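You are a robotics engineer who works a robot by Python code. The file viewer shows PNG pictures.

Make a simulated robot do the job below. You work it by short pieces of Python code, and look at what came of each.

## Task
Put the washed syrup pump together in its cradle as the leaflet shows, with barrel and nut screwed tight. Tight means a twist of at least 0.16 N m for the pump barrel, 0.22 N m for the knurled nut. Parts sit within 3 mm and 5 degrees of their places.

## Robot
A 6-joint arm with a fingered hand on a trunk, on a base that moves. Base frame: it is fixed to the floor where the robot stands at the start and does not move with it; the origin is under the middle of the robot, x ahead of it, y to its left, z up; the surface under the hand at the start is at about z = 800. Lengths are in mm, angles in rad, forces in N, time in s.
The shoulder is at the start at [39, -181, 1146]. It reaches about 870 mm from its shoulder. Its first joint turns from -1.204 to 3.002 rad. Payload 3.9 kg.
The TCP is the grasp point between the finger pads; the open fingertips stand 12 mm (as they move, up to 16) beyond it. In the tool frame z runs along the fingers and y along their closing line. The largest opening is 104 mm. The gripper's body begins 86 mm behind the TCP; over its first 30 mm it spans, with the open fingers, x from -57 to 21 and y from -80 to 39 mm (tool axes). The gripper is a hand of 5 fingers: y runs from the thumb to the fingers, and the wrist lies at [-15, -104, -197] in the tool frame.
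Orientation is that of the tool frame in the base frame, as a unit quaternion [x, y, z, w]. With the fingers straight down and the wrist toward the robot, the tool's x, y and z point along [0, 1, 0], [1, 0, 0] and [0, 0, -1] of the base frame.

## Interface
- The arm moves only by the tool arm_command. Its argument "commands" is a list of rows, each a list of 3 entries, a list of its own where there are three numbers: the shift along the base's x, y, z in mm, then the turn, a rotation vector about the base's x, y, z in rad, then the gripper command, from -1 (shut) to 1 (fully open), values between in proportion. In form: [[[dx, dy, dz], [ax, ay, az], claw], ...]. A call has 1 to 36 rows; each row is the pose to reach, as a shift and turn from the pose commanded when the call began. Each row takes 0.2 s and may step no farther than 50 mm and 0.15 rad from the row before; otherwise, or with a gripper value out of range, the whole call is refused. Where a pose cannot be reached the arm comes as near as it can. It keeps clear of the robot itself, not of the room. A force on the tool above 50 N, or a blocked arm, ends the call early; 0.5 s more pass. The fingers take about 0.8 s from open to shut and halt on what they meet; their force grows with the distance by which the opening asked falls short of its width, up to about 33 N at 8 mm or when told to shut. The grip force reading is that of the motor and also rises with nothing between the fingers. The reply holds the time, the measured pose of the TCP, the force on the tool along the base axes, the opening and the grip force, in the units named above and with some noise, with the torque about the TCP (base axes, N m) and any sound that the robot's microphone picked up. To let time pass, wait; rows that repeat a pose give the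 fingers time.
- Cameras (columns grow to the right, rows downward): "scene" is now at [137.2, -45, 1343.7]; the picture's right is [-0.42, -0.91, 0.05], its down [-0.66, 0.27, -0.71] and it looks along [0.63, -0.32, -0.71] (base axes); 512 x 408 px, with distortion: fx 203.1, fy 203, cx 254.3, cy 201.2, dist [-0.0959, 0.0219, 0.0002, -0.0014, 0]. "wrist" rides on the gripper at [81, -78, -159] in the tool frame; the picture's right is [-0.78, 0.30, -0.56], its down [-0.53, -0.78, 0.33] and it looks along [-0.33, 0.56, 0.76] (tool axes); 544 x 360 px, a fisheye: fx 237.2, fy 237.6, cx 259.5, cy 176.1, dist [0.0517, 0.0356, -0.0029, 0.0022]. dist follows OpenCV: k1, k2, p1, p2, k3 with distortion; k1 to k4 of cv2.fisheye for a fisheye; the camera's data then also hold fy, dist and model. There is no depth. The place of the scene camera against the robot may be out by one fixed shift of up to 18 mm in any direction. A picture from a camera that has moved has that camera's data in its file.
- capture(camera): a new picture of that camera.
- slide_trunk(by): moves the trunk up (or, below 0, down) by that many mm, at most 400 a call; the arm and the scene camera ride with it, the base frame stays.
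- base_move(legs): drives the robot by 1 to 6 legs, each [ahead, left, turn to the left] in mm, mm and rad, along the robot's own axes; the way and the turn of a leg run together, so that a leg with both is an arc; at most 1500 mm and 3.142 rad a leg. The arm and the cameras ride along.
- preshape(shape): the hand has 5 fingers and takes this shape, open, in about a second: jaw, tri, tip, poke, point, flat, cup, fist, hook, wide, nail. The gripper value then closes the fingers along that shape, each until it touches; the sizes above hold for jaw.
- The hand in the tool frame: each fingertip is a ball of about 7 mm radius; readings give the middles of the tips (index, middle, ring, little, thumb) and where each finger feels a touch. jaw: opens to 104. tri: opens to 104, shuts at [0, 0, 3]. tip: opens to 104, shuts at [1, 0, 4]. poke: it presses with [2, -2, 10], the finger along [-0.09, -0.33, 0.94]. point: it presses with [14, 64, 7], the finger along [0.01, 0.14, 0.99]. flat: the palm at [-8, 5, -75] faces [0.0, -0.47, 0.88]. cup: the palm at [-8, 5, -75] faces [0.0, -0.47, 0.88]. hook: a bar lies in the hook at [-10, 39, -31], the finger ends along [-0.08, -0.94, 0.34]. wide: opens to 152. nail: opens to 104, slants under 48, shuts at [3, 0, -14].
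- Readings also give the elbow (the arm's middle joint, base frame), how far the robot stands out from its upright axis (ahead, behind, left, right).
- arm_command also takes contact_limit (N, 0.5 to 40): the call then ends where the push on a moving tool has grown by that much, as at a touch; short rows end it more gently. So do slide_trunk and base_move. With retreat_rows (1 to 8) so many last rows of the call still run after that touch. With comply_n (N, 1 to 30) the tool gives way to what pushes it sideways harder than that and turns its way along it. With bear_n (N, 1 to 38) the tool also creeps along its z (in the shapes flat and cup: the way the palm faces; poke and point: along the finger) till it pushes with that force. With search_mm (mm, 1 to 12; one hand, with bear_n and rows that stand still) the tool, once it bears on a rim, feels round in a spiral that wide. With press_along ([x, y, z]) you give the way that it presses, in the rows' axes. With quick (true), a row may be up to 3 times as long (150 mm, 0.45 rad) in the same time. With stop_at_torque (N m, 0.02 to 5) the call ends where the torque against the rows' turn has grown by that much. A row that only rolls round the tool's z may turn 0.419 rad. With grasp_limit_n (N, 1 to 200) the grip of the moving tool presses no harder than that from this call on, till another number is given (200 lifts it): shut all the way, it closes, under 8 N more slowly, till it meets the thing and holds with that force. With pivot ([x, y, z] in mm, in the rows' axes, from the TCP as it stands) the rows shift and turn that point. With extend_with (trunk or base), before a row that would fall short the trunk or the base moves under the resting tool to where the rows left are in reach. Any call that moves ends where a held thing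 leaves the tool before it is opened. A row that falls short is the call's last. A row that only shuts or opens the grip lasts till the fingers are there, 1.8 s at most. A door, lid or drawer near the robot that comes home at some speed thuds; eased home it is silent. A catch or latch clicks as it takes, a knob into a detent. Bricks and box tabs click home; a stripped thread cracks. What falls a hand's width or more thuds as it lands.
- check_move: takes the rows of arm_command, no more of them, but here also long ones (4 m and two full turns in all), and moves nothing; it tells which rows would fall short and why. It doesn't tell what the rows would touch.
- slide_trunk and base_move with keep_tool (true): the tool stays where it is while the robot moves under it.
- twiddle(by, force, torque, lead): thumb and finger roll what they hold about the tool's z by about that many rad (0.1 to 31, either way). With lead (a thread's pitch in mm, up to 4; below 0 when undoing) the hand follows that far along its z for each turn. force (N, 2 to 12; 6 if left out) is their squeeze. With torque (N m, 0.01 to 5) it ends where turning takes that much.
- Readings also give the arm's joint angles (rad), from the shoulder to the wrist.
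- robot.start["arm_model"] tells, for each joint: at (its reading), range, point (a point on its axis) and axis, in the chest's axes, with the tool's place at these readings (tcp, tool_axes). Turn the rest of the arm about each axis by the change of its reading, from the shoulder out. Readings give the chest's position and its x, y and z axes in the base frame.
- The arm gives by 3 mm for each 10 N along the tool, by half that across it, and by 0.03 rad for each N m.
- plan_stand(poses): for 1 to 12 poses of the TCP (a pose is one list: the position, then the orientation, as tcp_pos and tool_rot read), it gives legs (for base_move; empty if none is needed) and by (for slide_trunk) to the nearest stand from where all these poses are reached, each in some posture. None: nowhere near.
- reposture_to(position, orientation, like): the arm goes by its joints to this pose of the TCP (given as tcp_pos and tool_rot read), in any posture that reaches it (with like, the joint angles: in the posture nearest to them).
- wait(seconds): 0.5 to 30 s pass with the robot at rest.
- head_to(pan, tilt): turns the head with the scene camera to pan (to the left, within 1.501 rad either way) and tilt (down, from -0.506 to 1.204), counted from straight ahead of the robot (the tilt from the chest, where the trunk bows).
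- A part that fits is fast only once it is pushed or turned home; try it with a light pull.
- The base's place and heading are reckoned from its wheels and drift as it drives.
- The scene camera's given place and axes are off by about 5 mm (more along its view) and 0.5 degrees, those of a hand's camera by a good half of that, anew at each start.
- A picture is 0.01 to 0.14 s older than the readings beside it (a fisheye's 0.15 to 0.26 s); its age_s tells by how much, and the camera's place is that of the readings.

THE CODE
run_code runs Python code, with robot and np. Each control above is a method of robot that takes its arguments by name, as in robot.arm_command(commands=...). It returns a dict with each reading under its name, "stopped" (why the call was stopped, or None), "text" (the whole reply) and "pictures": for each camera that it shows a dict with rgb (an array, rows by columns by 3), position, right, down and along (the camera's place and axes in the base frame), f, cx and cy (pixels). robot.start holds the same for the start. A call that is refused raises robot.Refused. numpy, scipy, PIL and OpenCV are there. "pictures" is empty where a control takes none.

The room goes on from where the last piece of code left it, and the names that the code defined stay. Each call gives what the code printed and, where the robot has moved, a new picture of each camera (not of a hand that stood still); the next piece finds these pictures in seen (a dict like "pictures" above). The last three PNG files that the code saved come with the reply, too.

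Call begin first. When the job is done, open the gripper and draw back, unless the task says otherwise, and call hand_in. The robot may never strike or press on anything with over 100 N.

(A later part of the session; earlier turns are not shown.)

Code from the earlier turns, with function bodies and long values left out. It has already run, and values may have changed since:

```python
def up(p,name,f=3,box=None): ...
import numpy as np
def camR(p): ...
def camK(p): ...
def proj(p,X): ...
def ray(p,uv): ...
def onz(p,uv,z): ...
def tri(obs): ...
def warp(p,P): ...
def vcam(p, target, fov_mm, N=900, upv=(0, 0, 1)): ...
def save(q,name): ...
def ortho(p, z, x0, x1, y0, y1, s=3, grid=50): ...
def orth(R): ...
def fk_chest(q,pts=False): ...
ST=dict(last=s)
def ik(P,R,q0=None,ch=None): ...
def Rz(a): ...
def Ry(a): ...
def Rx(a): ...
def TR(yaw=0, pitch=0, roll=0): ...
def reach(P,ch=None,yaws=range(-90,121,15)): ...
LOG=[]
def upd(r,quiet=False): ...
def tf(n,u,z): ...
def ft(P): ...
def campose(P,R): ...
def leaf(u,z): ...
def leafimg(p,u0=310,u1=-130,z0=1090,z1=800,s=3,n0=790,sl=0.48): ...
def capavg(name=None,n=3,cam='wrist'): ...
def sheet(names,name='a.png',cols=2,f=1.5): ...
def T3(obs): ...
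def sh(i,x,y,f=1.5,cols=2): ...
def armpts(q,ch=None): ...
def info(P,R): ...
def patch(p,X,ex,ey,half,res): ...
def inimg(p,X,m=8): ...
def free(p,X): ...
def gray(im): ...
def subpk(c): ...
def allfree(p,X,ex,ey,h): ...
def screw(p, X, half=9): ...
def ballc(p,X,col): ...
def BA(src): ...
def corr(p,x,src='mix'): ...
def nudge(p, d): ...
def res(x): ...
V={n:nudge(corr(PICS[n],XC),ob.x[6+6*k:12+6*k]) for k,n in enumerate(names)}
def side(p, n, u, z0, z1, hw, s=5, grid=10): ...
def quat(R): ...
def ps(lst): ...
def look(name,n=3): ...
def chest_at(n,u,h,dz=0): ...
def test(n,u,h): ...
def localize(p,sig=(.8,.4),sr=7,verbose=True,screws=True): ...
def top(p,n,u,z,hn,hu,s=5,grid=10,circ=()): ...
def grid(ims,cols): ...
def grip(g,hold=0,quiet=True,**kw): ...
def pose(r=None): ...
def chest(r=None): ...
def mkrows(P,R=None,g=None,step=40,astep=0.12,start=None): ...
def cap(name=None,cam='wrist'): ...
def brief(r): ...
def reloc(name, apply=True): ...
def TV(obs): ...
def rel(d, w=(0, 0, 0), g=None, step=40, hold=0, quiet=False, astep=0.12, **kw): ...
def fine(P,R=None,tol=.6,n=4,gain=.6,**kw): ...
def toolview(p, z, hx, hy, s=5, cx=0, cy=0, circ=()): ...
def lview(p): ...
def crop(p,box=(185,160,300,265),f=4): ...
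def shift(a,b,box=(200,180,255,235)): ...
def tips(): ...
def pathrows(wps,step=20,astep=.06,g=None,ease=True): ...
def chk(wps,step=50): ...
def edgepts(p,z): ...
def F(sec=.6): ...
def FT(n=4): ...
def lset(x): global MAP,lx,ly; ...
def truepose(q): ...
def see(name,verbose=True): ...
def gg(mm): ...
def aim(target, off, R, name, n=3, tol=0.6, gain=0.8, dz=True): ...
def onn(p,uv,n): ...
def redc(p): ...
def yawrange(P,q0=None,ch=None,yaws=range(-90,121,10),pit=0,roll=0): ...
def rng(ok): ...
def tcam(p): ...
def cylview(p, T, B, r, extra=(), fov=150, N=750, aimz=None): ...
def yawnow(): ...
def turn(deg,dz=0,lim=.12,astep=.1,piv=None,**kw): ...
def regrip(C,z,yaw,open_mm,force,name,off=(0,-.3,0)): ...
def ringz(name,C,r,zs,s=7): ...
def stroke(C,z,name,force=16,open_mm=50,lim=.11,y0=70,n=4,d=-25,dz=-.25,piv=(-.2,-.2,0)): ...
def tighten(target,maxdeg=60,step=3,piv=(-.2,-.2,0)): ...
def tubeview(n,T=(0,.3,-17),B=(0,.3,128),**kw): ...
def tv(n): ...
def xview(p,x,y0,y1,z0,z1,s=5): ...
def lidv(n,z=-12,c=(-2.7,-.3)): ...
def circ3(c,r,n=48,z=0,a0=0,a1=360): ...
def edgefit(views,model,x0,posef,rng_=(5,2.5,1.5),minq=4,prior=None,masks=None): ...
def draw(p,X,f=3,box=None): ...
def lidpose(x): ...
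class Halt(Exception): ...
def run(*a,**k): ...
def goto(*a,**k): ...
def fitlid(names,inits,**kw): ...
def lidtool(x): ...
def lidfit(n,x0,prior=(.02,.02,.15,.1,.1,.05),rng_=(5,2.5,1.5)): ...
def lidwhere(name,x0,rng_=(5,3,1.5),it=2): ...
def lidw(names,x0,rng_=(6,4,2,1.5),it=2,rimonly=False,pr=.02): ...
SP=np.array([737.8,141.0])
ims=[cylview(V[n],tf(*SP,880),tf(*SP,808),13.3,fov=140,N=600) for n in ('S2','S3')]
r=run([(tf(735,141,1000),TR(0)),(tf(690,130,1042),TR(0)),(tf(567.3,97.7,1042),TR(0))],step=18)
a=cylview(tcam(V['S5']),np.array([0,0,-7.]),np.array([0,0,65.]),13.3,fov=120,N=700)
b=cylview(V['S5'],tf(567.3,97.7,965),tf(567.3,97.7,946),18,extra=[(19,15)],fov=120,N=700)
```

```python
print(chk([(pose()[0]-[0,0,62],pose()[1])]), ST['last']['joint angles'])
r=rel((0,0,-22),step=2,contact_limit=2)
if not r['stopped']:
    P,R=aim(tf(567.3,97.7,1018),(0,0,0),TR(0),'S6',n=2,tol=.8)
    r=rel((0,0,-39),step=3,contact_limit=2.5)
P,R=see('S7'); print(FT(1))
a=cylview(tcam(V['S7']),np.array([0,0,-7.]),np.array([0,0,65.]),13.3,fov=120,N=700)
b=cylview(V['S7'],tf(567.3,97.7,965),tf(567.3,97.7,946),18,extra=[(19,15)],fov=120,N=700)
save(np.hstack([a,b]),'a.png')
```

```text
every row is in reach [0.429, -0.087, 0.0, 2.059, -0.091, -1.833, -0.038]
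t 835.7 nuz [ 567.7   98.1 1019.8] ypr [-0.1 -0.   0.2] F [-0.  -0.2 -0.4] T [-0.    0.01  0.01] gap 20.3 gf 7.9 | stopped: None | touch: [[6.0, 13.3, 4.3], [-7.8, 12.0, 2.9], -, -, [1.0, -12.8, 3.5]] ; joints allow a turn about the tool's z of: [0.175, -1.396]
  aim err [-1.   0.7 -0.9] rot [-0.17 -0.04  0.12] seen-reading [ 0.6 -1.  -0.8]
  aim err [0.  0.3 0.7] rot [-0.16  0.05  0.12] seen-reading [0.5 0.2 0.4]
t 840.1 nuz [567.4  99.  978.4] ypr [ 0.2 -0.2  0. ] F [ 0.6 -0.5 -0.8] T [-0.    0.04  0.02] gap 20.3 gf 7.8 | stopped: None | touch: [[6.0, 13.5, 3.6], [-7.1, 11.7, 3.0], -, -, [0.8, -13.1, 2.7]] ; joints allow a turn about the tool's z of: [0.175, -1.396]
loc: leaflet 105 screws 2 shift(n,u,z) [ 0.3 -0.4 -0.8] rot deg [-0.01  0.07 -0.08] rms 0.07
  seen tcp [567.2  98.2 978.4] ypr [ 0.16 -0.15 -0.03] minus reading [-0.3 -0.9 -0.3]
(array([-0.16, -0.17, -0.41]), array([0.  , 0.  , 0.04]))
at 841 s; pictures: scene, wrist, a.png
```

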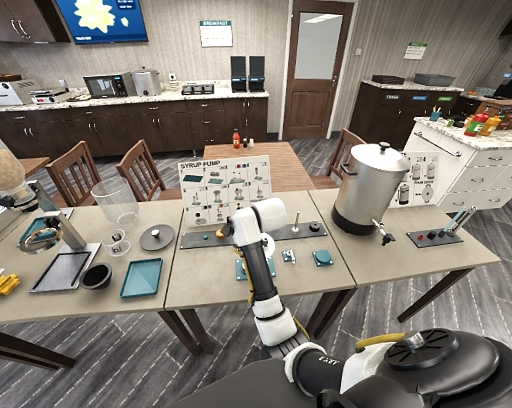

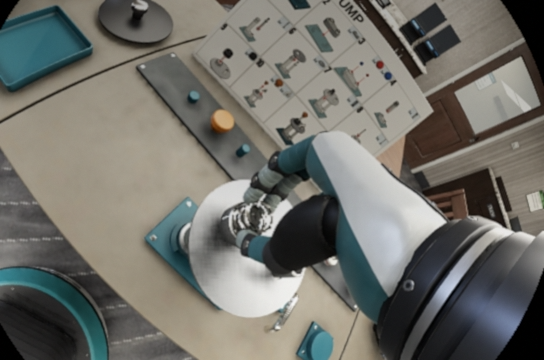

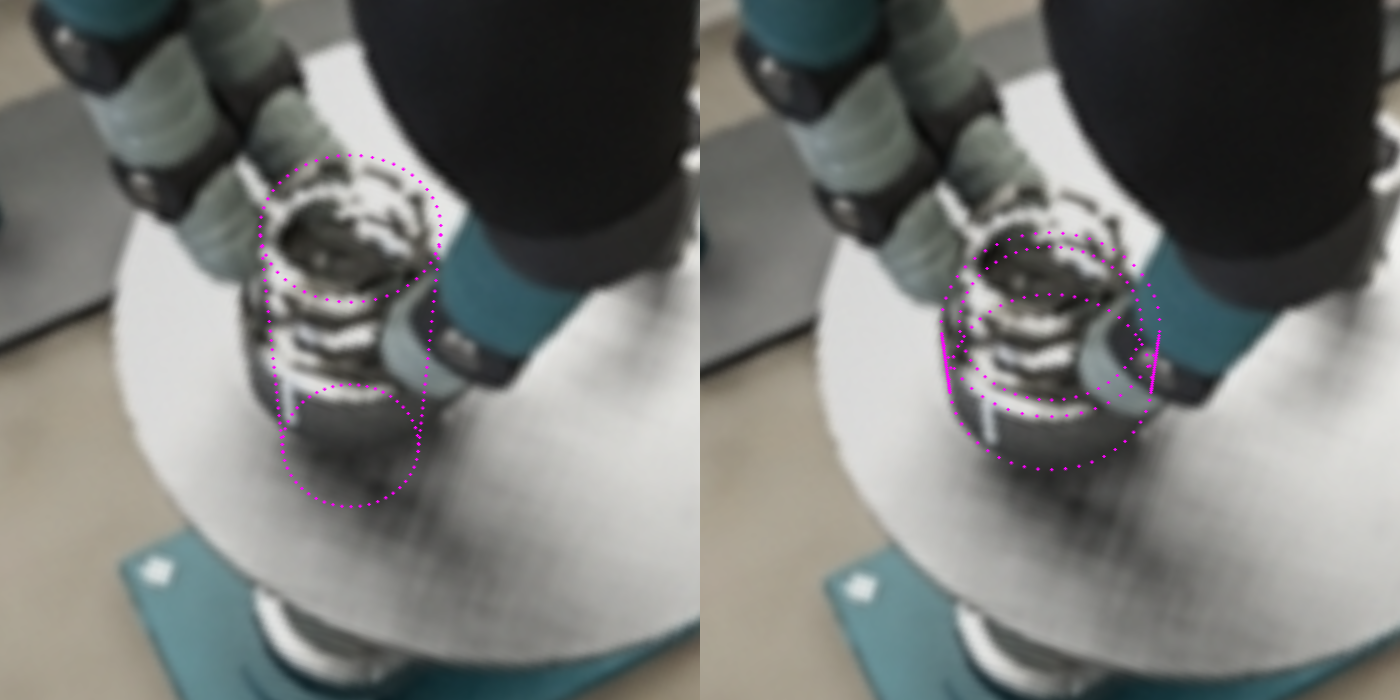

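```python
def snd(r): return [(k,v) for k,v in r.items() if k not in LOG[0] and k not in ('pictures','touch','mean force','joints allow a turn about the tool\'s z of')]
r=grip(gg(36),hold=3); print(snd(r)); tips()
r=rel((0,0,25),step=10,g=gg(50)); print(snd(r))
# camera over the bore
off=TR(0)@np.array([81,-78,-159.])
Pc=tf(567.3,97.7,0)-off*[1,1,0]+[0,0,1000]
print(ft(Pc), chk([(Pc,TR(0))]))
r=run([(Pc,TR(0))],step=25)
P,R=see('S8')
q=vcam(V['S8'],tf(567.3,97.7,940),70,700); save(q['rgb'],'a.png')
```

```text
[]
   tips [ 8.6 25.3  4.6] [-8.4 25.4  3.6] [  0.3 -27.7   3.1] gap 36.8 gf 0.1
t 844.1 nuz [ 565.6   99.5 1003.6] ypr [ 0.2 -0.   0. ] F [-0.5 -0.3 -0.3] T [-0.02 -0.03 -0.03] gap 49.2 gf 0.0 | stopped: None | joints allow a turn about the tool's z of: [0.175, -1.396]
[]
[ 666.047   43.904 1000.   ] every row is in reach
t 845.9 nuz [ 667.7   41.5 1000.1] ypr [ 0.2 -0.2  0. ] F [-0.9 -0.2 -0.4] T [-0.01 -0.   -0.01] gap 49.2 gf 0.1 | stopped: None | joints allow a turn about the tool's z of: [1.92, -1.745]
loc: leaflet 96 screws 0 shift(n,u,z) [-0.3  0.   0.5] rot deg [ 0.02 -0.04 -0.04] rms 0.06
  seen tcp [667.1  41.2 999.5] ypr [ 0.21 -0.07 -0.01] minus reading [-0.5 -0.1 -0.5]
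at 846 s; pictures: scene, wrist, a.png
```

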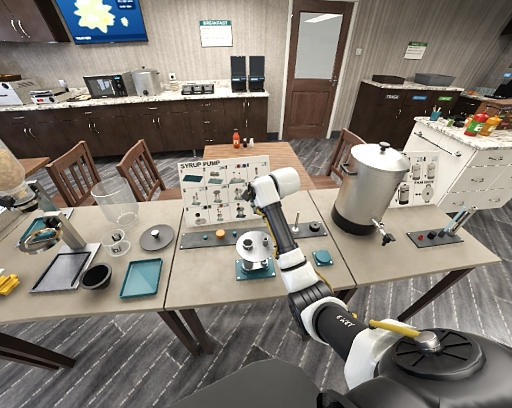

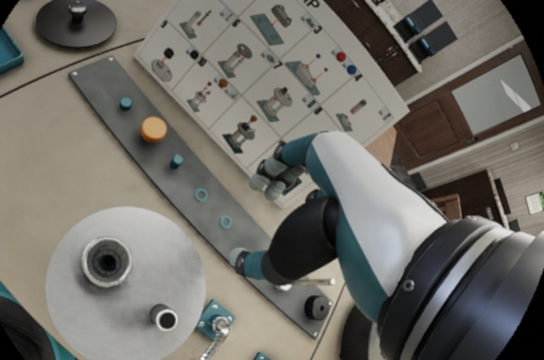

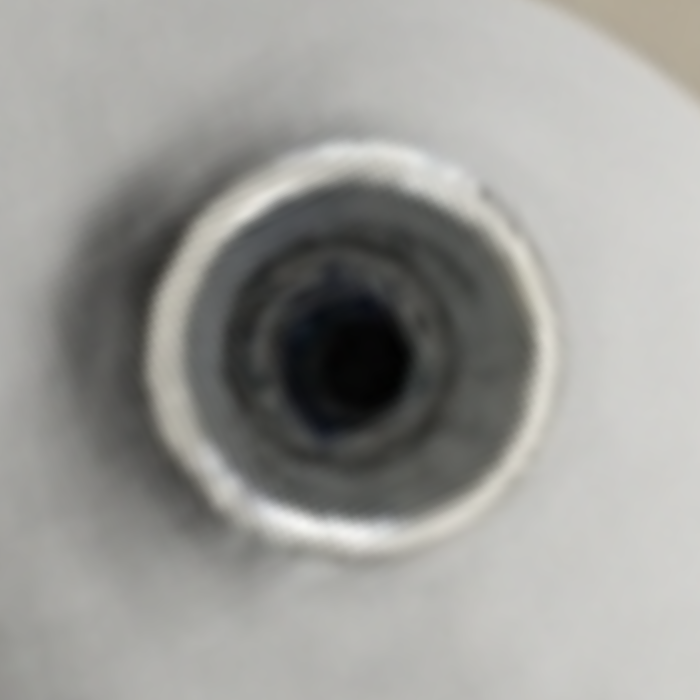

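```python
r=run([(tf(690,-110,985),TR(25))],step=30,astep=.1,g=gg(32))
P,R=see('Q0')
r=run([(tf(731,-133,955),TR(-5))],step=25,astep=.1)
P,R=see('Q1')
PI=np.array([731.,-133.])
def pisview(p,PI,top=920,N=650,fov=150): 
    return cylview(p,tf(*PI,top),tf(*PI,808),5,extra=[(0,15),(12,15)],fov=fov,N=N)
save(np.hstack([pisview(V[n],PI) for n in ('Q0','Q1')]),'a.png')
```

```text
t 848.3 nuz [ 688.4 -109.1  984.8] ypr [24.7 -0.1  0.1] F [-0.3  0.1  0.4] T [ 0.03 -0.02 -0.01] gap 33.5 gf 0.0 | stopped: None | joints allow a turn about the tool's z of: [2.793, -0.873]
loc: leaflet 96 screws 2 shift(n,u,z) [0.2 0.8 0.3] rot deg [ 0.02 -0.03 -0.06] rms 0.07
  seen tcp [ 688.9 -107.7  985.3] ypr [24.59  0.02  0.06] minus reading [0.7 1.5 0.8]
t 850.9 nuz [ 733.8 -133.8  955.4] ypr [-4.6  0.2 -0.3] F [-0.2  0.2 -0.5] T [-0.   -0.02 -0.02] gap 33.5 gf 0.0 | stopped: None | joints allow a turn about the tool's z of: [1.745, -0.698]
loc: leaflet 28 screws 1 shift(n,u,z) [0.2 0.3 0.6] rot deg [ 0.08 -0.02 -0.14] rms 0.07
  seen tcp [ 733.  -132.5  954.8] ypr [-4.69  0.03 -0.26] minus reading [-0.2  0.2  0.3]
at 851 s; pictures: scene, wrist, a.png
```

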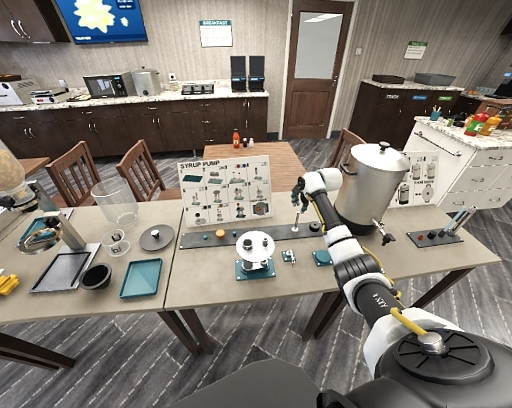

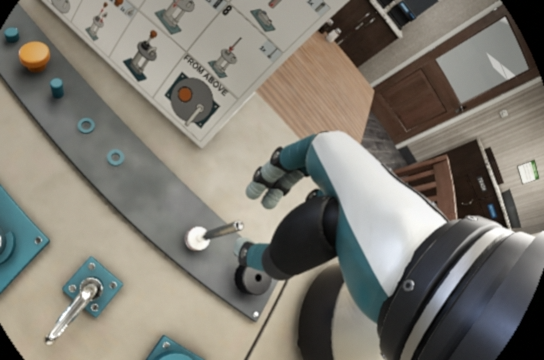

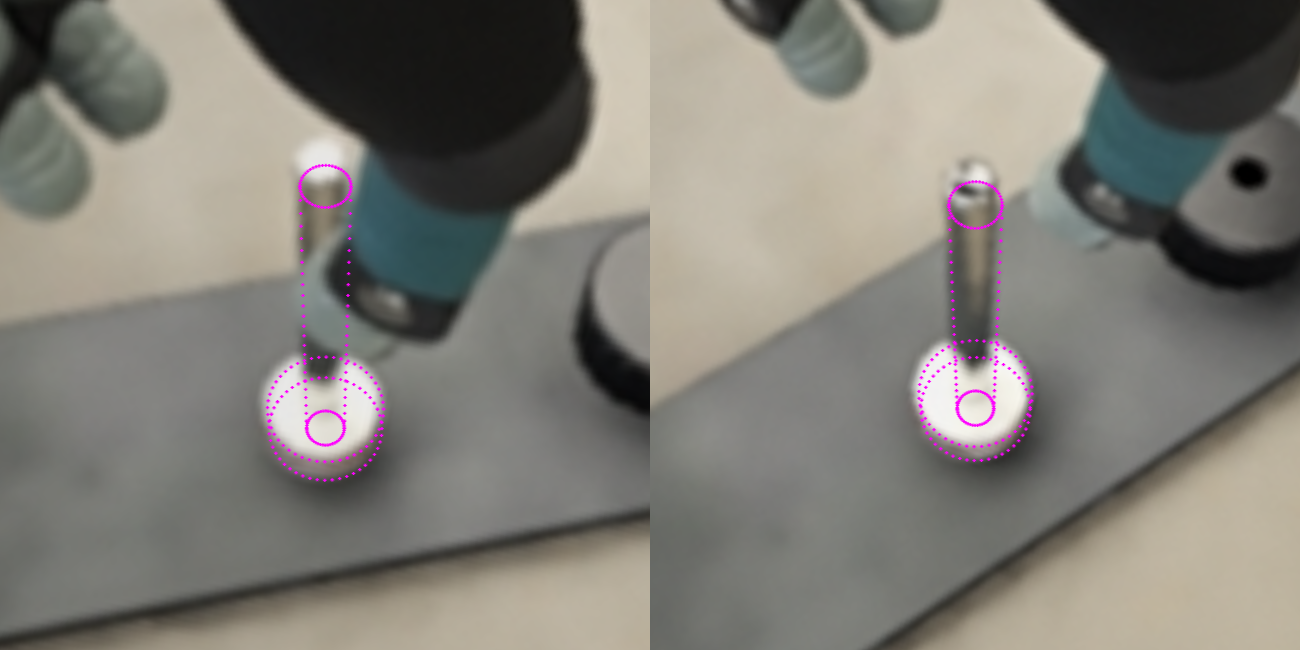

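```python
PI=np.array([731.5,-132.2])
a=np.hstack([pisview(V[n],PI,927.5) for n in ('Q0','Q1')]); save(a,'a.png')
r=run([(tf(*PI,945),TR(0))],step=10,astep=.06)
P,R=aim(tf(*PI,945),(0,0,0),TR(0),'Q2',n=2)
print(chk([(pose()[0]-[0,0,60],pose()[1])]))
r=rel((0,0,-57),step=5,contact_limit=2)
P,R=aim(tf(*PI,888),(0,0,0),TR(0),'Q3',n=3)
save(np.hstack([pisview(V[n],PI,927.5,fov=180) for n in ('Q2','Q3')]),'b.png')
```

```text
t 852.4 nuz [ 731.9 -132.1  944.9] ypr [-0.3 -0.1  0.1] F [ 0.9 -0.2  0.1] T [-0.03  0.02 -0.03] gap 33.5 gf 0.0 | stopped: None | joints allow a turn about the tool's z of: [1.92, -0.698]
  aim err [ 0.6 -0.2 -0.6] rot [-0.15 -0.11  0.32] seen-reading [-1.   0.4  0.7]
  aim err [-0.6 -0.5 -0.8] rot [-0.14  0.2  -0.23] seen-reading [-0.2  0.7 -0.5]
every row is in reach
t 856.7 nuz [ 731.7 -132.   887.2] ypr [0.4 0.1 0.1] F [-0.2 -0.2 -0.4] T [-0.02 -0.02 -0.01] gap 33.5 gf 0.0 | stopped: None | joints allow a turn about the tool's z of: [1.745, -0.524]
  aim err [-0.2 -0.1  0.3] rot [-0.14  0.19 -0.22] seen-reading [-0.  -0.3  0.4]
at 857 s; pictures: scene, wrist, a.png, b.png
```

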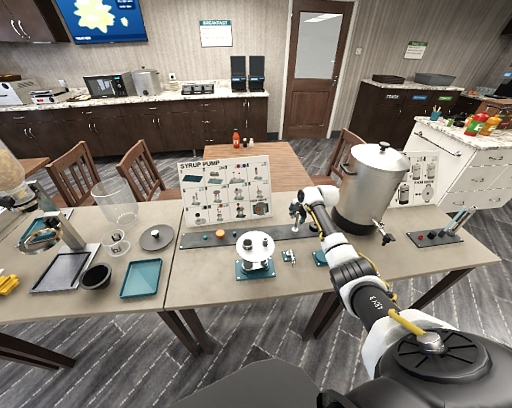

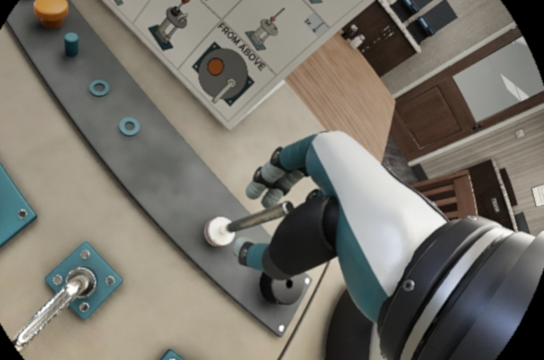

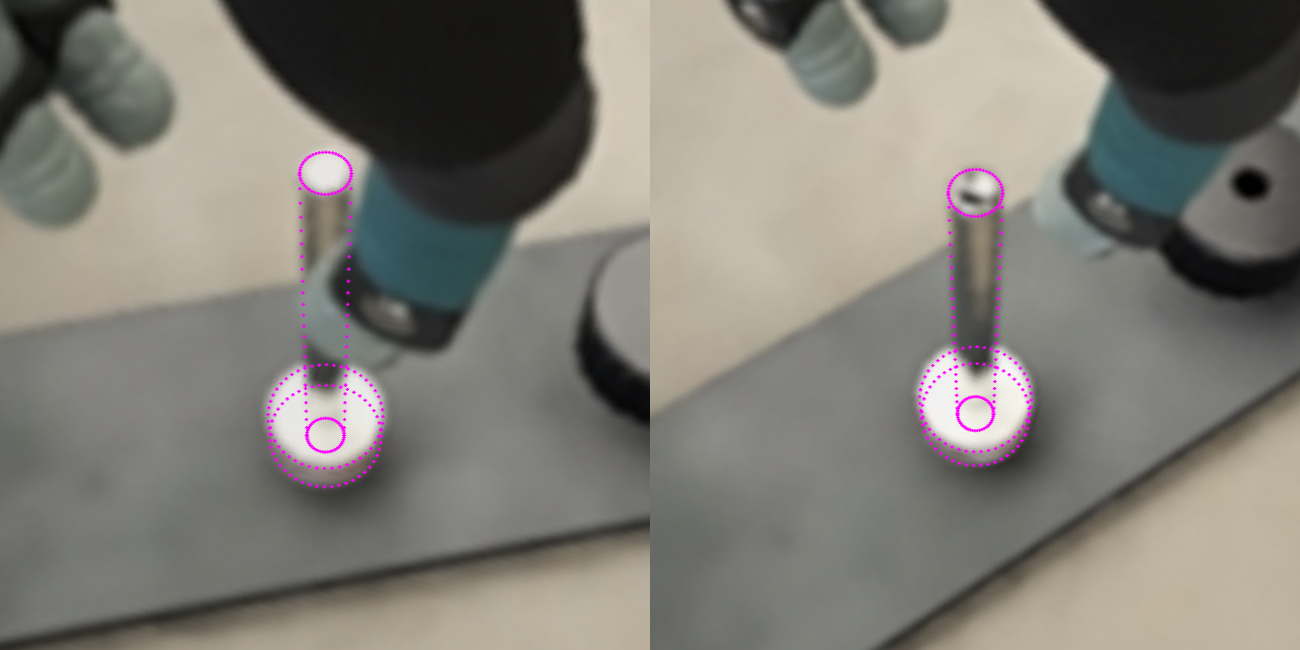

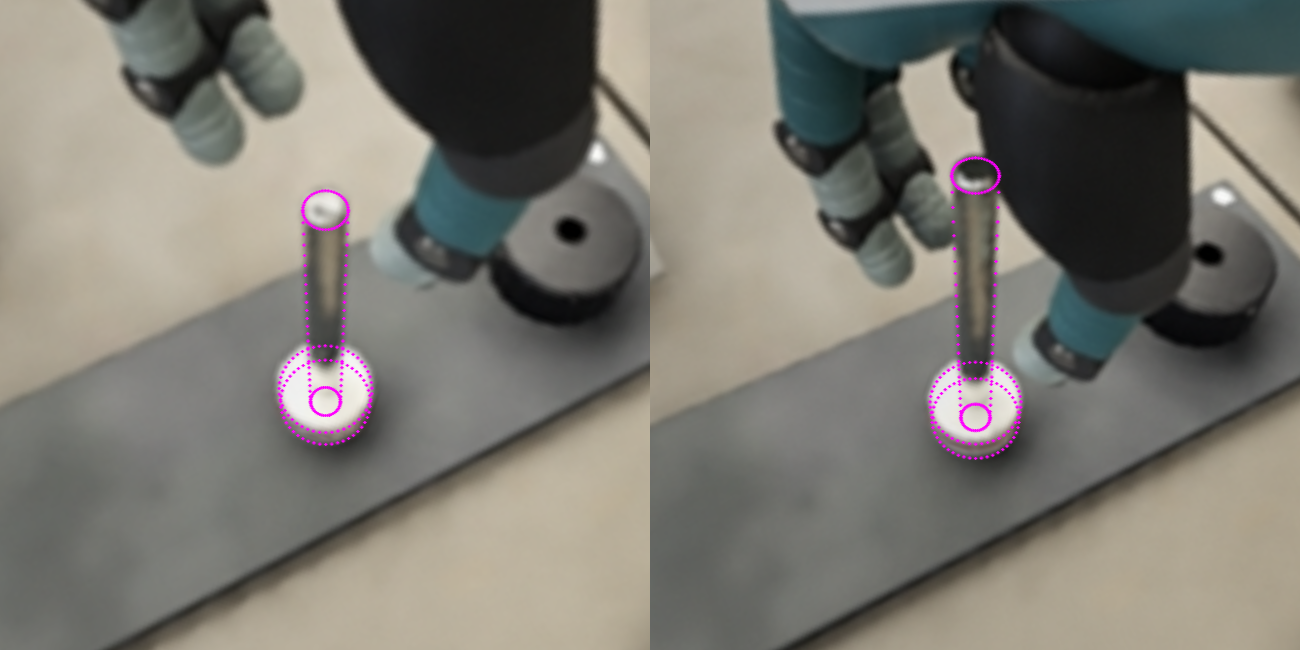

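```python
r=rel((-1.1,-0.4,0),hold=1,quiet=True)
r=grip(gg(16),hold=1); tips()
r=grip(-1,hold=4,grasp_limit_n=4); tips(); print(r.get('touch'))
r=grip(-1,hold=6,grasp_limit_n=12); tips(); print(r.get('touch'),FT(1))
r=rel((0,0,6),step=3,hold=1); tips()
P,R=see('Q4')
def pish(n,T=(0,1.2,-39.5),B=(0,1.2,80)):
    return cylview(tcam(V[n]),np.array(T,float),np.array(B,float),5,extra=[(0,15),(12,15)],fov=170,N=800)
save(pish('Q4'),'a.png')
```

```text
tips [ 9.  14.2  4.3] [-9.5 14.6  4.4] [  0.9 -15.3   3.6] gap 15.2 gf 0.1
   tips [9.5 7.9 5.5] [-7.4  8.7  4. ] [ 0.8 -6.7  2.5] gap 0.0 gf 2.7
[[3.8, 6.5, 4.1], [-3.9, 5.9, 4.0], None, None, [0.7, -2.1, 3.5]]
   tips [9.4 5.7 2.7] [-8.6  9.   3.7] [ 2.4 -4.2  2.5] gap 0.0 gf 11.9
[[4.6, 5.9, 3.7], [-5.2, 7.2, 4.4], None, None, [0.8, 1.4, 3.3]] (array([ 0.46, -0.44,  0.17]), array([ 0.016, -0.016,  0.04 ]))
t 864.1 nuz [ 729.5 -131.7  895.4] ypr [0.2 0.2 0.1] F [-0.  -0.9 -0.7] T [-0.01  0.01  0.  ] gap 0.0 gf 12.0 | stopped: None | touch: [[3.5, 6.4, 4.2], [-5.3, 7.3, 3.3], -, -, [0.9, 0.7, 2.9]] ; joints allow a turn about the tool's z of: [1.745, -0.524]
   tips [9.4 5.7 2.7] [-8.6  9.   3.7] [ 2.4 -4.2  2.5] gap 0.0 gf 12.0
loc: leaflet 15 screws 1 shift(n,u,z) [ 0.   0.4 -0.5] rot deg [ 0.01  0.09 -0.18] rms 0.08
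  seen tcp [ 729.7 -132.   894.1] ypr [0.19 0.22 0.05] minus reading [ 0.2 -0.1 -1.1]
at 865 s; pictures: scene, wrist, a.png
```

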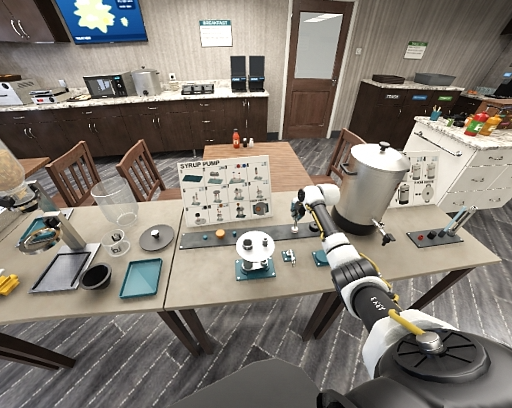

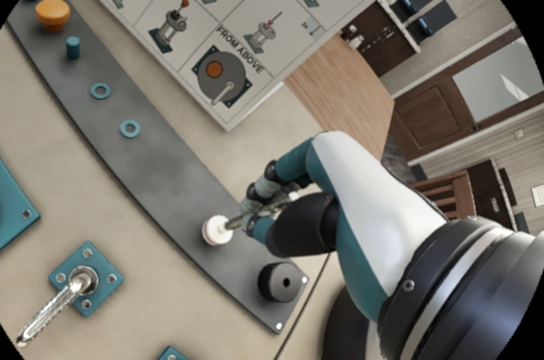

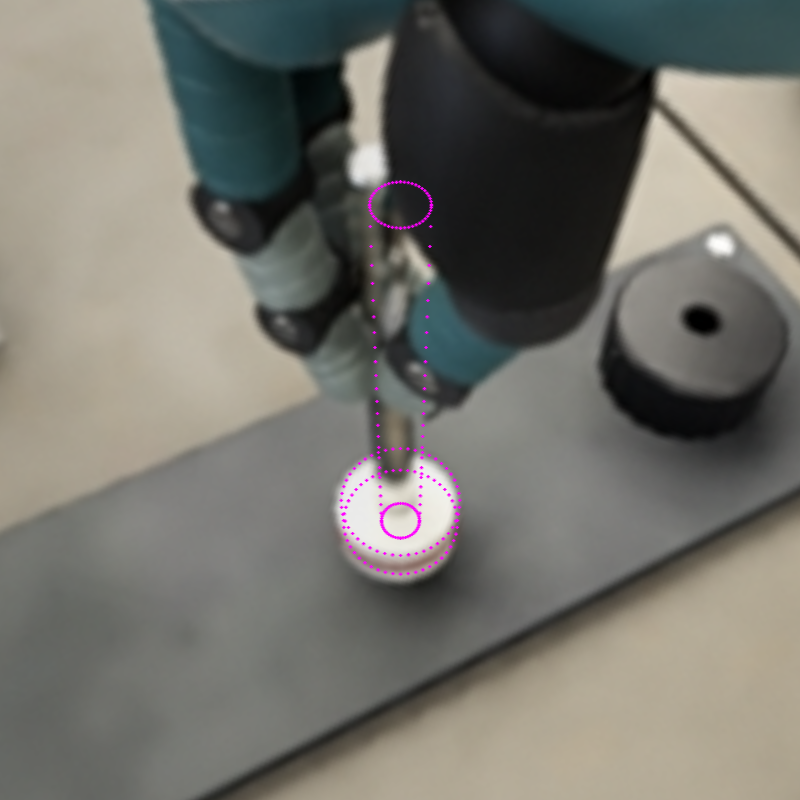

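```python
r=rel((-2.5,-0.8,-3),hold=1)
r=rel((0,0,-5),step=1,contact_limit=1.5)
r=grip(-1,hold=4,grasp_limit_n=4); tips(); print(r.get('touch'))
P,R=see('Q5'); a=pish('Q5')
r=grip(gg(8),hold=2); tips(); print(r.get('touch'))
r=grip(gg(26),hold=3); tips(); print(r.get('touch'))
P,R=see('Q6')
save(np.hstack([a,pisview(V['Q6'],PI,927.5,fov=170,N=800)]),'a.png')
```

```text
t 865.1 nuz [ 728.2 -132.1  891.5] ypr [0.4 0.2 0.1] F [-0.2 -0.3 -1.8] T [ 0.02 -0.02  0.02] gap 0.0 gf 12.5 | stopped: None | touch: [[3.8, 5.6, 2.8], [-4.7, 6.4, 3.9], -, -, [1.2, 0.7, 3.0]] ; joints allow a turn about the tool's z of: [1.745, -0.524]
t 866.9 nuz [ 728.7 -132.4  887. ] ypr [0.4 0.2 0.1] F [0.5 0.6 0.7] T [-0.02 -0.02  0.04] gap 0.0 gf 11.7 | stopped: stopped in row 5: the force on the tool changed by as much as was asked; the commanded pose now lies on the row's line, as far along as the tool got | touch: [[4.1, 5.1, 4.2], [-4.8, 6.9, 4.0], -, -, [0.8, 0.7, 3.4]] ; joints allow a turn about the tool's z of: [1.745, -0.524] ; stopped in row 5: the force on the tool changed by as much as was asked; the commanded pose now lies on the row's line, as far along as the tool got
   tips [9.  7.  3.4] [-8.6  9.   3.7] [ 1.3 -4.8  3.4] gap 0.5 gf 3.7
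[[4.0, 6.8, 3.5], [-4.8, 7.0, 3.7], None, None, [-0.6, 0.3, 2.8]]
loc: leaflet 14 screws 1 shift(n,u,z) [ 0.2  1.2 -0.1] rot deg [ 0.06  0.04 -0.15] rms 0.08
  seen tcp [ 728.  -132.4  887.6] ypr [0.18 0.24 0.03] minus reading [ 0.3  1.5 -0.1]
   tips [ 8.4 11.8  4.2] [-8.3 11.3  4. ] [  0.  -13.5   2.1] gap 10.5 gf 0.1
None
   tips [ 9.2 20.7  4.1] [-8. 20.  4.] [  0.2 -20.9   2.7] gap 27.7 gf 0.2
None
loc: leaflet 14 screws 1 shift(n,u,z) [ 0.2  1.2 -0.1] rot deg [ 0.06  0.04 -0.12] rms 0.08
  seen tcp [ 728.  -132.2  887.5] ypr [0.21 0.23 0.05] minus reading [ 0.4  1.5 -0.1]
at 872 s; pictures: scene, wrist, a.png
```

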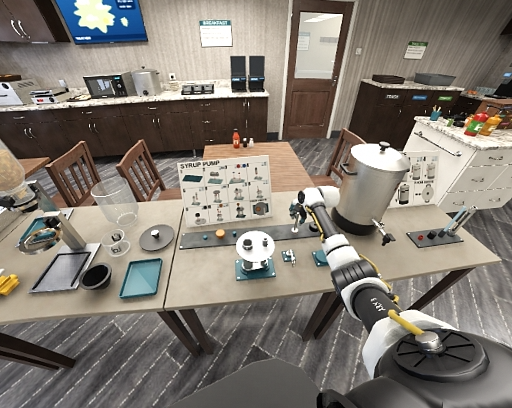

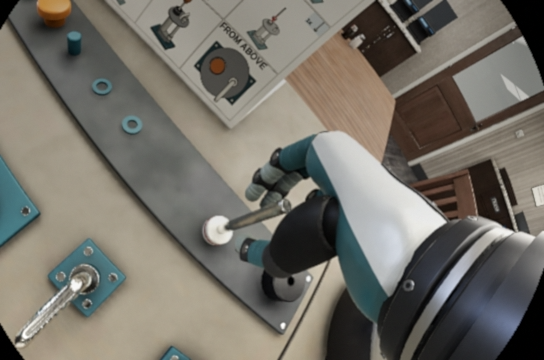

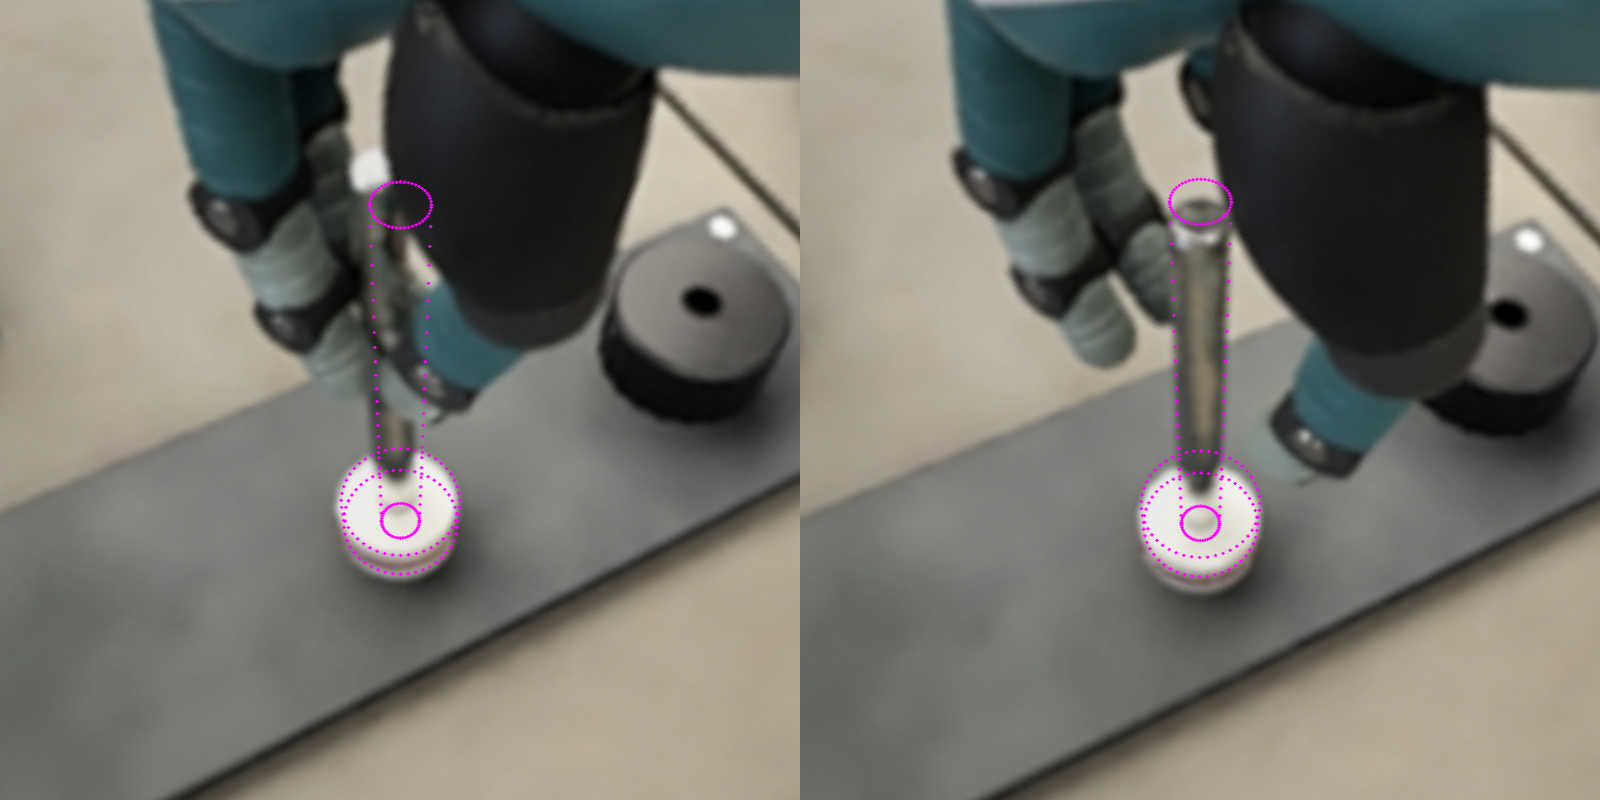

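```python
PI=np.array([727.7,-130.2])
tgt=tf(*PI,888)
P,R=aim(tgt,(0,3.0,0),TR(0),'Q7',n=3,tol=.5)
save(np.hstack([pisview(V[n],PI,927.5,fov=150,N=800) for n in ('Q6','Q7')]),'a.png')
```

```text
aim err [-3.2  1.1  0.5] rot [-0.11  0.2  -0.22] seen-reading [ 0.4  1.5 -0.1]
  aim err [-0.5  0.3  0.7] rot [ 0.05 -0.11 -0.09] seen-reading [1.  0.2 1.4]
  aim err [-0.2  0.8 -0.4] rot [ 0.04 -0.24 -0.13] seen-reading [-0.1  0.5 -0. ]
at 875 s; pictures: scene, wrist, a.png
```

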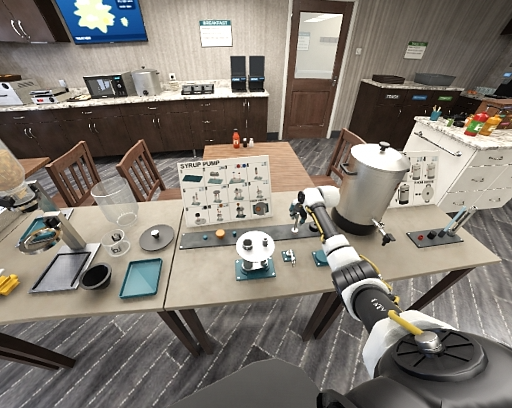

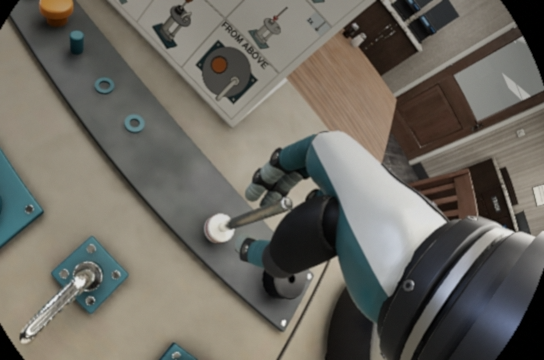

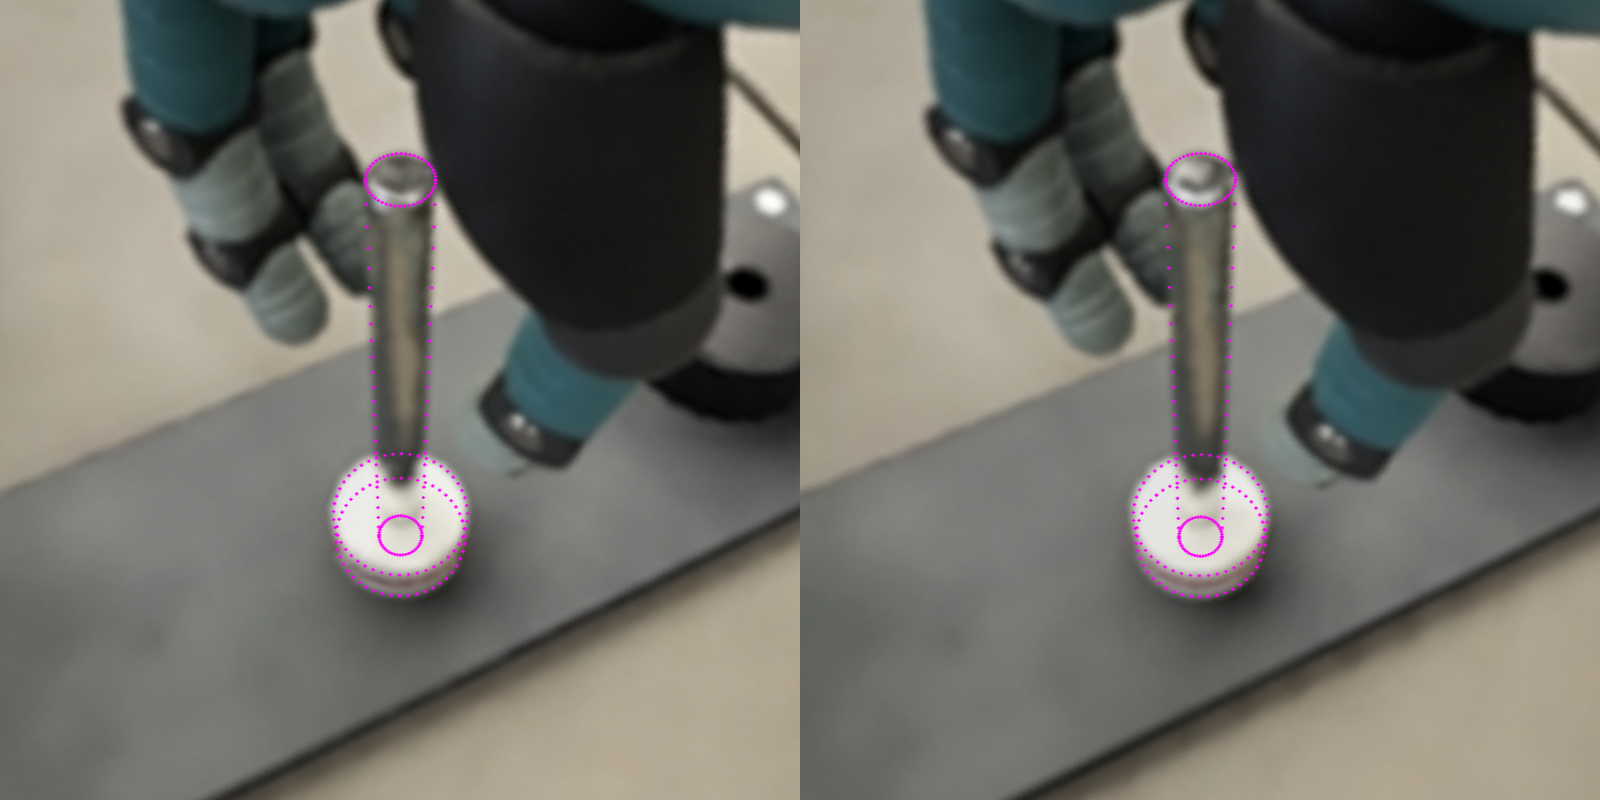

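```python
r=grip(gg(16),hold=1,grasp_limit_n=4.5); tips()
r=grip(-1,hold=8,grasp_limit_n=4.5); tips(); print(r.get('touch'))
r=grip(-1,hold=8); tips(); print(r.get('touch'),FT(2))
P,R=see('Q8')
save(pish('Q8',(0,3.5,-39.5),(0,3.5,80)),'a.png')
```

```text
tips [ 8.4 15.3  3.6] [-7.4 14.8  2.3] [  0.  -16.5   3.1] gap 16.7 gf 0.1
   tips [10.3  8.   3.7] [-8.7  7.3  4. ] [-0.1 -8.4  3.3] gap 1.0 gf 3.0
[[4.3, 5.6, 4.0], [-3.9, 5.3, 4.3], None, None, [-0.2, -2.7, 2.8]]
   tips [10.3  8.   3.7] [-8.7  7.3  4. ] [-0.1 -8.4  3.3] gap 1.0 gf 3.1
[[4.5, 4.7, 3.8], [-4.3, 4.5, 3.3], None, None, [-0.2, -1.7, 2.4]] (array([-0.04,  0.33, -0.26]), array([-0.017,  0.005, -0.005]))
loc: leaflet 14 screws 1 shift(n,u,z) [-0.2  0.6  0.1] rot deg [ 0.05  0.05 -0.08] rms 0.07
  seen tcp [ 725.2 -132.   888.2] ypr [ 0.16 -0.24  0.03] minus reading [-0.1  0.4 -0.1]
at 882 s; pictures: scene, wrist, a.png
```

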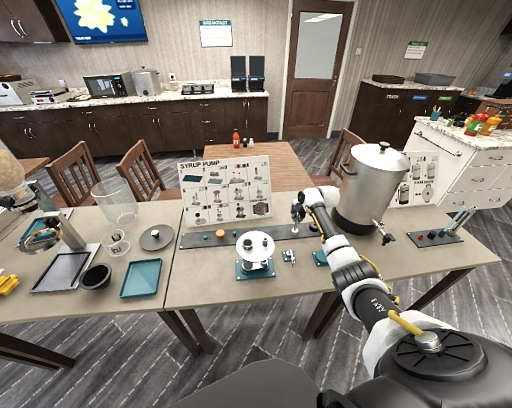

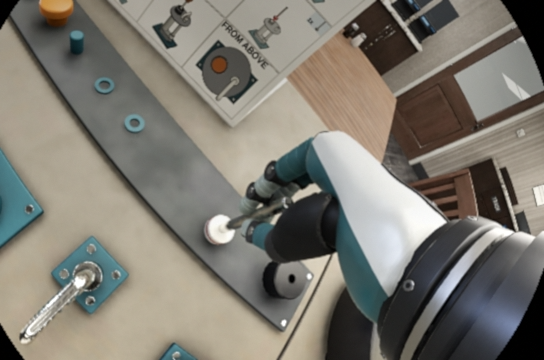

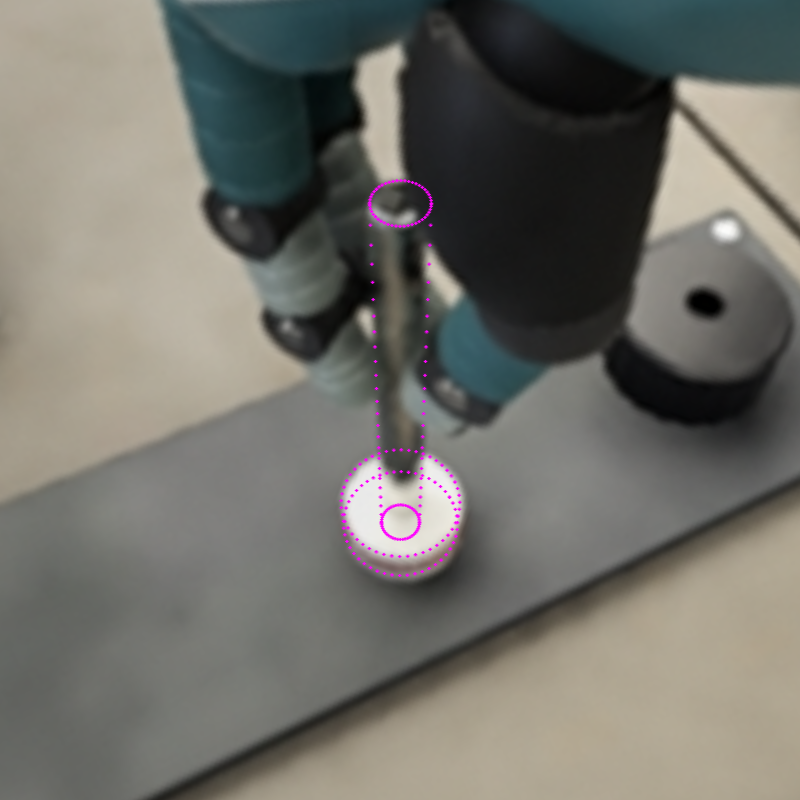

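```python
r=rel((0,0,8),step=3,hold=1); tips(); print(FT(3))
P,R=see('Q9'); a=pish('Q9',(0,3,-39.5),(0,1.5,80))
rows=[[[0,0,6],[0,0,0],-1],[[0,0,0],[0,0,0],-1],[[0,8,4],[0,0,0],-1],[[8,0,0],[0,0,0],-1],[[0,0,0],[0,0,0],-1],[[0,0,0],[0,0,0],-1]]
r=upd(robot.arm_command(commands=rows),False); r=upd(robot.wait(seconds=3),True); tips()
P,R=see('Q10'); b=pish('Q10',(0,3,-39.5),(0,1.5,80))
save(np.hstack([a,b]),'a.png')
```

```text
t 883.6 nuz [ 725.2 -130.5  896.7] ypr [ 0.2 -0.2  0. ] F [ 0.   0.2 -0.7] T [-0.03  0.01  0.02] gap 0.2 gf 4.4 | stopped: None | touch: [[5.0, 4.5, 3.4], [-4.4, 4.9, 4.4], -, -, [-0.3, -2.2, 3.1]] ; joints allow a turn about the tool's z of: [1.745, -0.524]
   tips [8.6 7.3 3.6] [-8.7  7.3  4. ] [-0.1 -8.4  3.3] gap 0.2 gf 4.4
(array([-0.02,  0.06, -0.69]), array([0.006, 0.002, 0.013]))
loc: leaflet 15 screws 1 shift(n,u,z) [0.1 0.5 0. ] rot deg [ 0.03  0.03 -0.11] rms 0.07
  seen tcp [ 725.2 -131.1  896.7] ypr [ 0.13 -0.19  0.01] minus reading [-0.1 -0.5  0.1]
t 887.7 nuz [ 724.8 -131.5  896.2] ypr [ 0.2 -0.2  0. ] F [-0.4  0.3  0.9] T [ 0.01 -0.02  0.01] gap 0.7 gf 4.4 | stopped: None | touch: [[5.4, 5.7, 3.6], [-4.2, 3.7, 3.2], -, -, [0.3, -1.9, 3.1]] ; joints allow a turn about the tool's z of: [1.745, -0.524]
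   tips [8.6 7.3 3.6] [-8.7  7.3  4. ] [-0.1 -8.4  3.3] gap 0.7 gf 4.2
loc: leaflet 15 screws 1 shift(n,u,z) [ 0.2  0.2 -0.2] rot deg [ 0.01  0.02 -0.1 ] rms 0.07
  seen tcp [ 725.2 -131.8  895.7] ypr [ 0.12 -0.18 -0.01] minus reading [ 0.2 -0.2 -0.5]
at 891 s; pictures: scene, wrist, a.png
```

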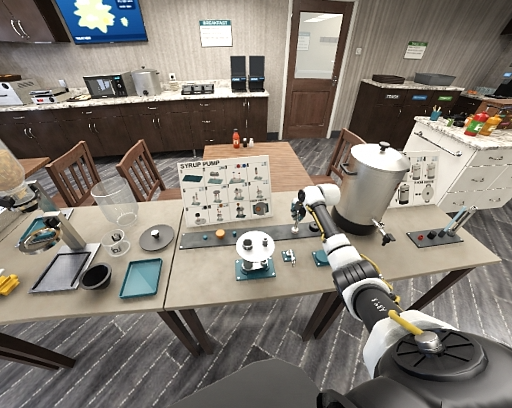

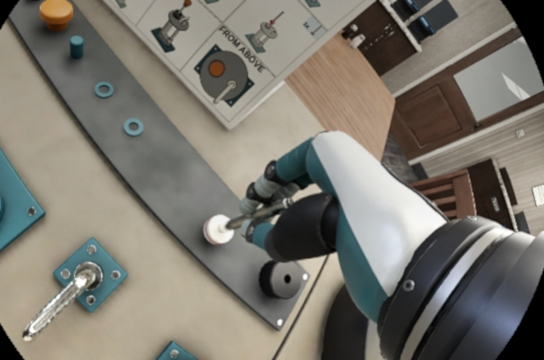

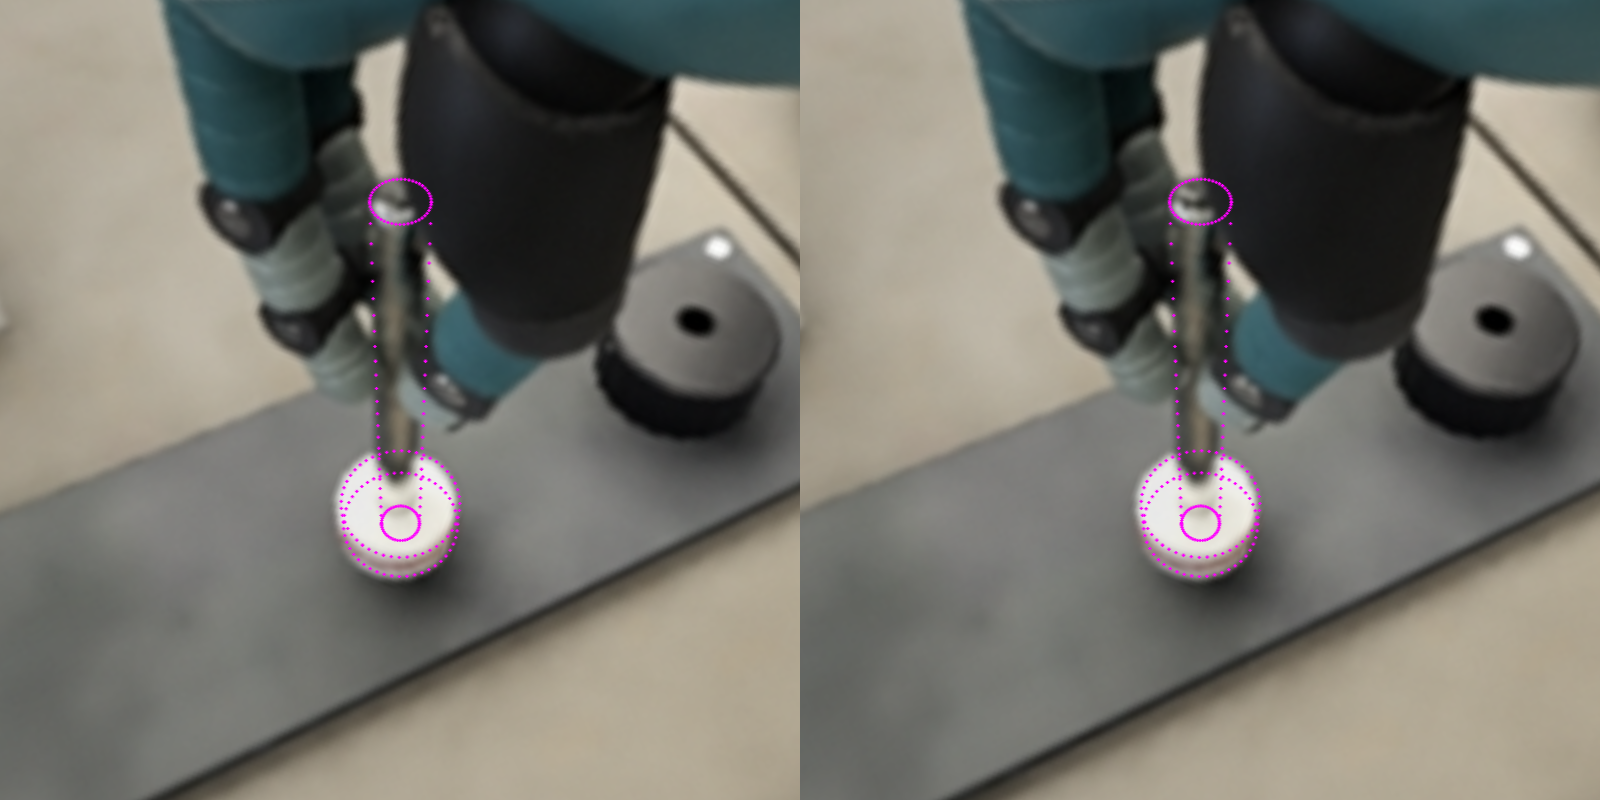

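```python
offH=np.array([0.6,2.0,80.]); Rp=TR(5)
Pb=tf(567.3,97.7,975)-Rp@offH
wps=[(tf(722,-128,990),TR(0)),(tf(690,-40,1058),TR(5)),(tf(650,80,1058),TR(5)),(Pb+[0,0,2],Rp)]
print(chk(wps+[(Pb-[0,0,70],Rp)]))
r=run(wps,step=16,astep=.04); tips()
P,R=aim(tf(567.3,97.7,973),offH,Rp,'Q11',n=3,tol=.5)
a=pish('Q11',(.5,3.8,-39.5),offH)
b=cylview(V['Q11'],tf(567.3,97.7,965),tf(567.3,97.7,946),18,extra=[(19,15)],fov=120,N=800)
save(np.hstack([a,b]),'a.png')
```

```text
every row is in reach
t 897.5 nuz [ 566.8   95.8 1056.5] ypr [ 4.5 -0.2  0. ] F [-0.6 -0.9 -0.6] T [-0.    0.01 -0.02] gap 0.7 gf 4.4 | stopped: None | touch: [[4.9, 5.5, 3.7], [-4.0, 4.2, 3.5], -, -, [0.1, -2.0, 2.5]] ; joints allow a turn about the tool's z of: [0.349, -1.047]
   tips [8.6 7.3 3.6] [-8.7  7.3  4. ] [-0.1 -8.4  3.3] gap 0.7 gf 4.4
  aim err [-0.9  1.3 -3.7] rot [ 0.09 -0.1   0.54] seen-reading [ 1.   0.6 -0.4]
  aim err [-0.3  0.5 -0.6] rot [0.17 0.36 0.09] seen-reading [ 0.8 -0.3 -0.1]
  aim err [-0.  -0.7 -0.3] rot [-0.21  0.03  0.02] seen-reading [ 0.6 -0.  -0.4]
at 901 s; pictures: scene, wrist, a.png
```

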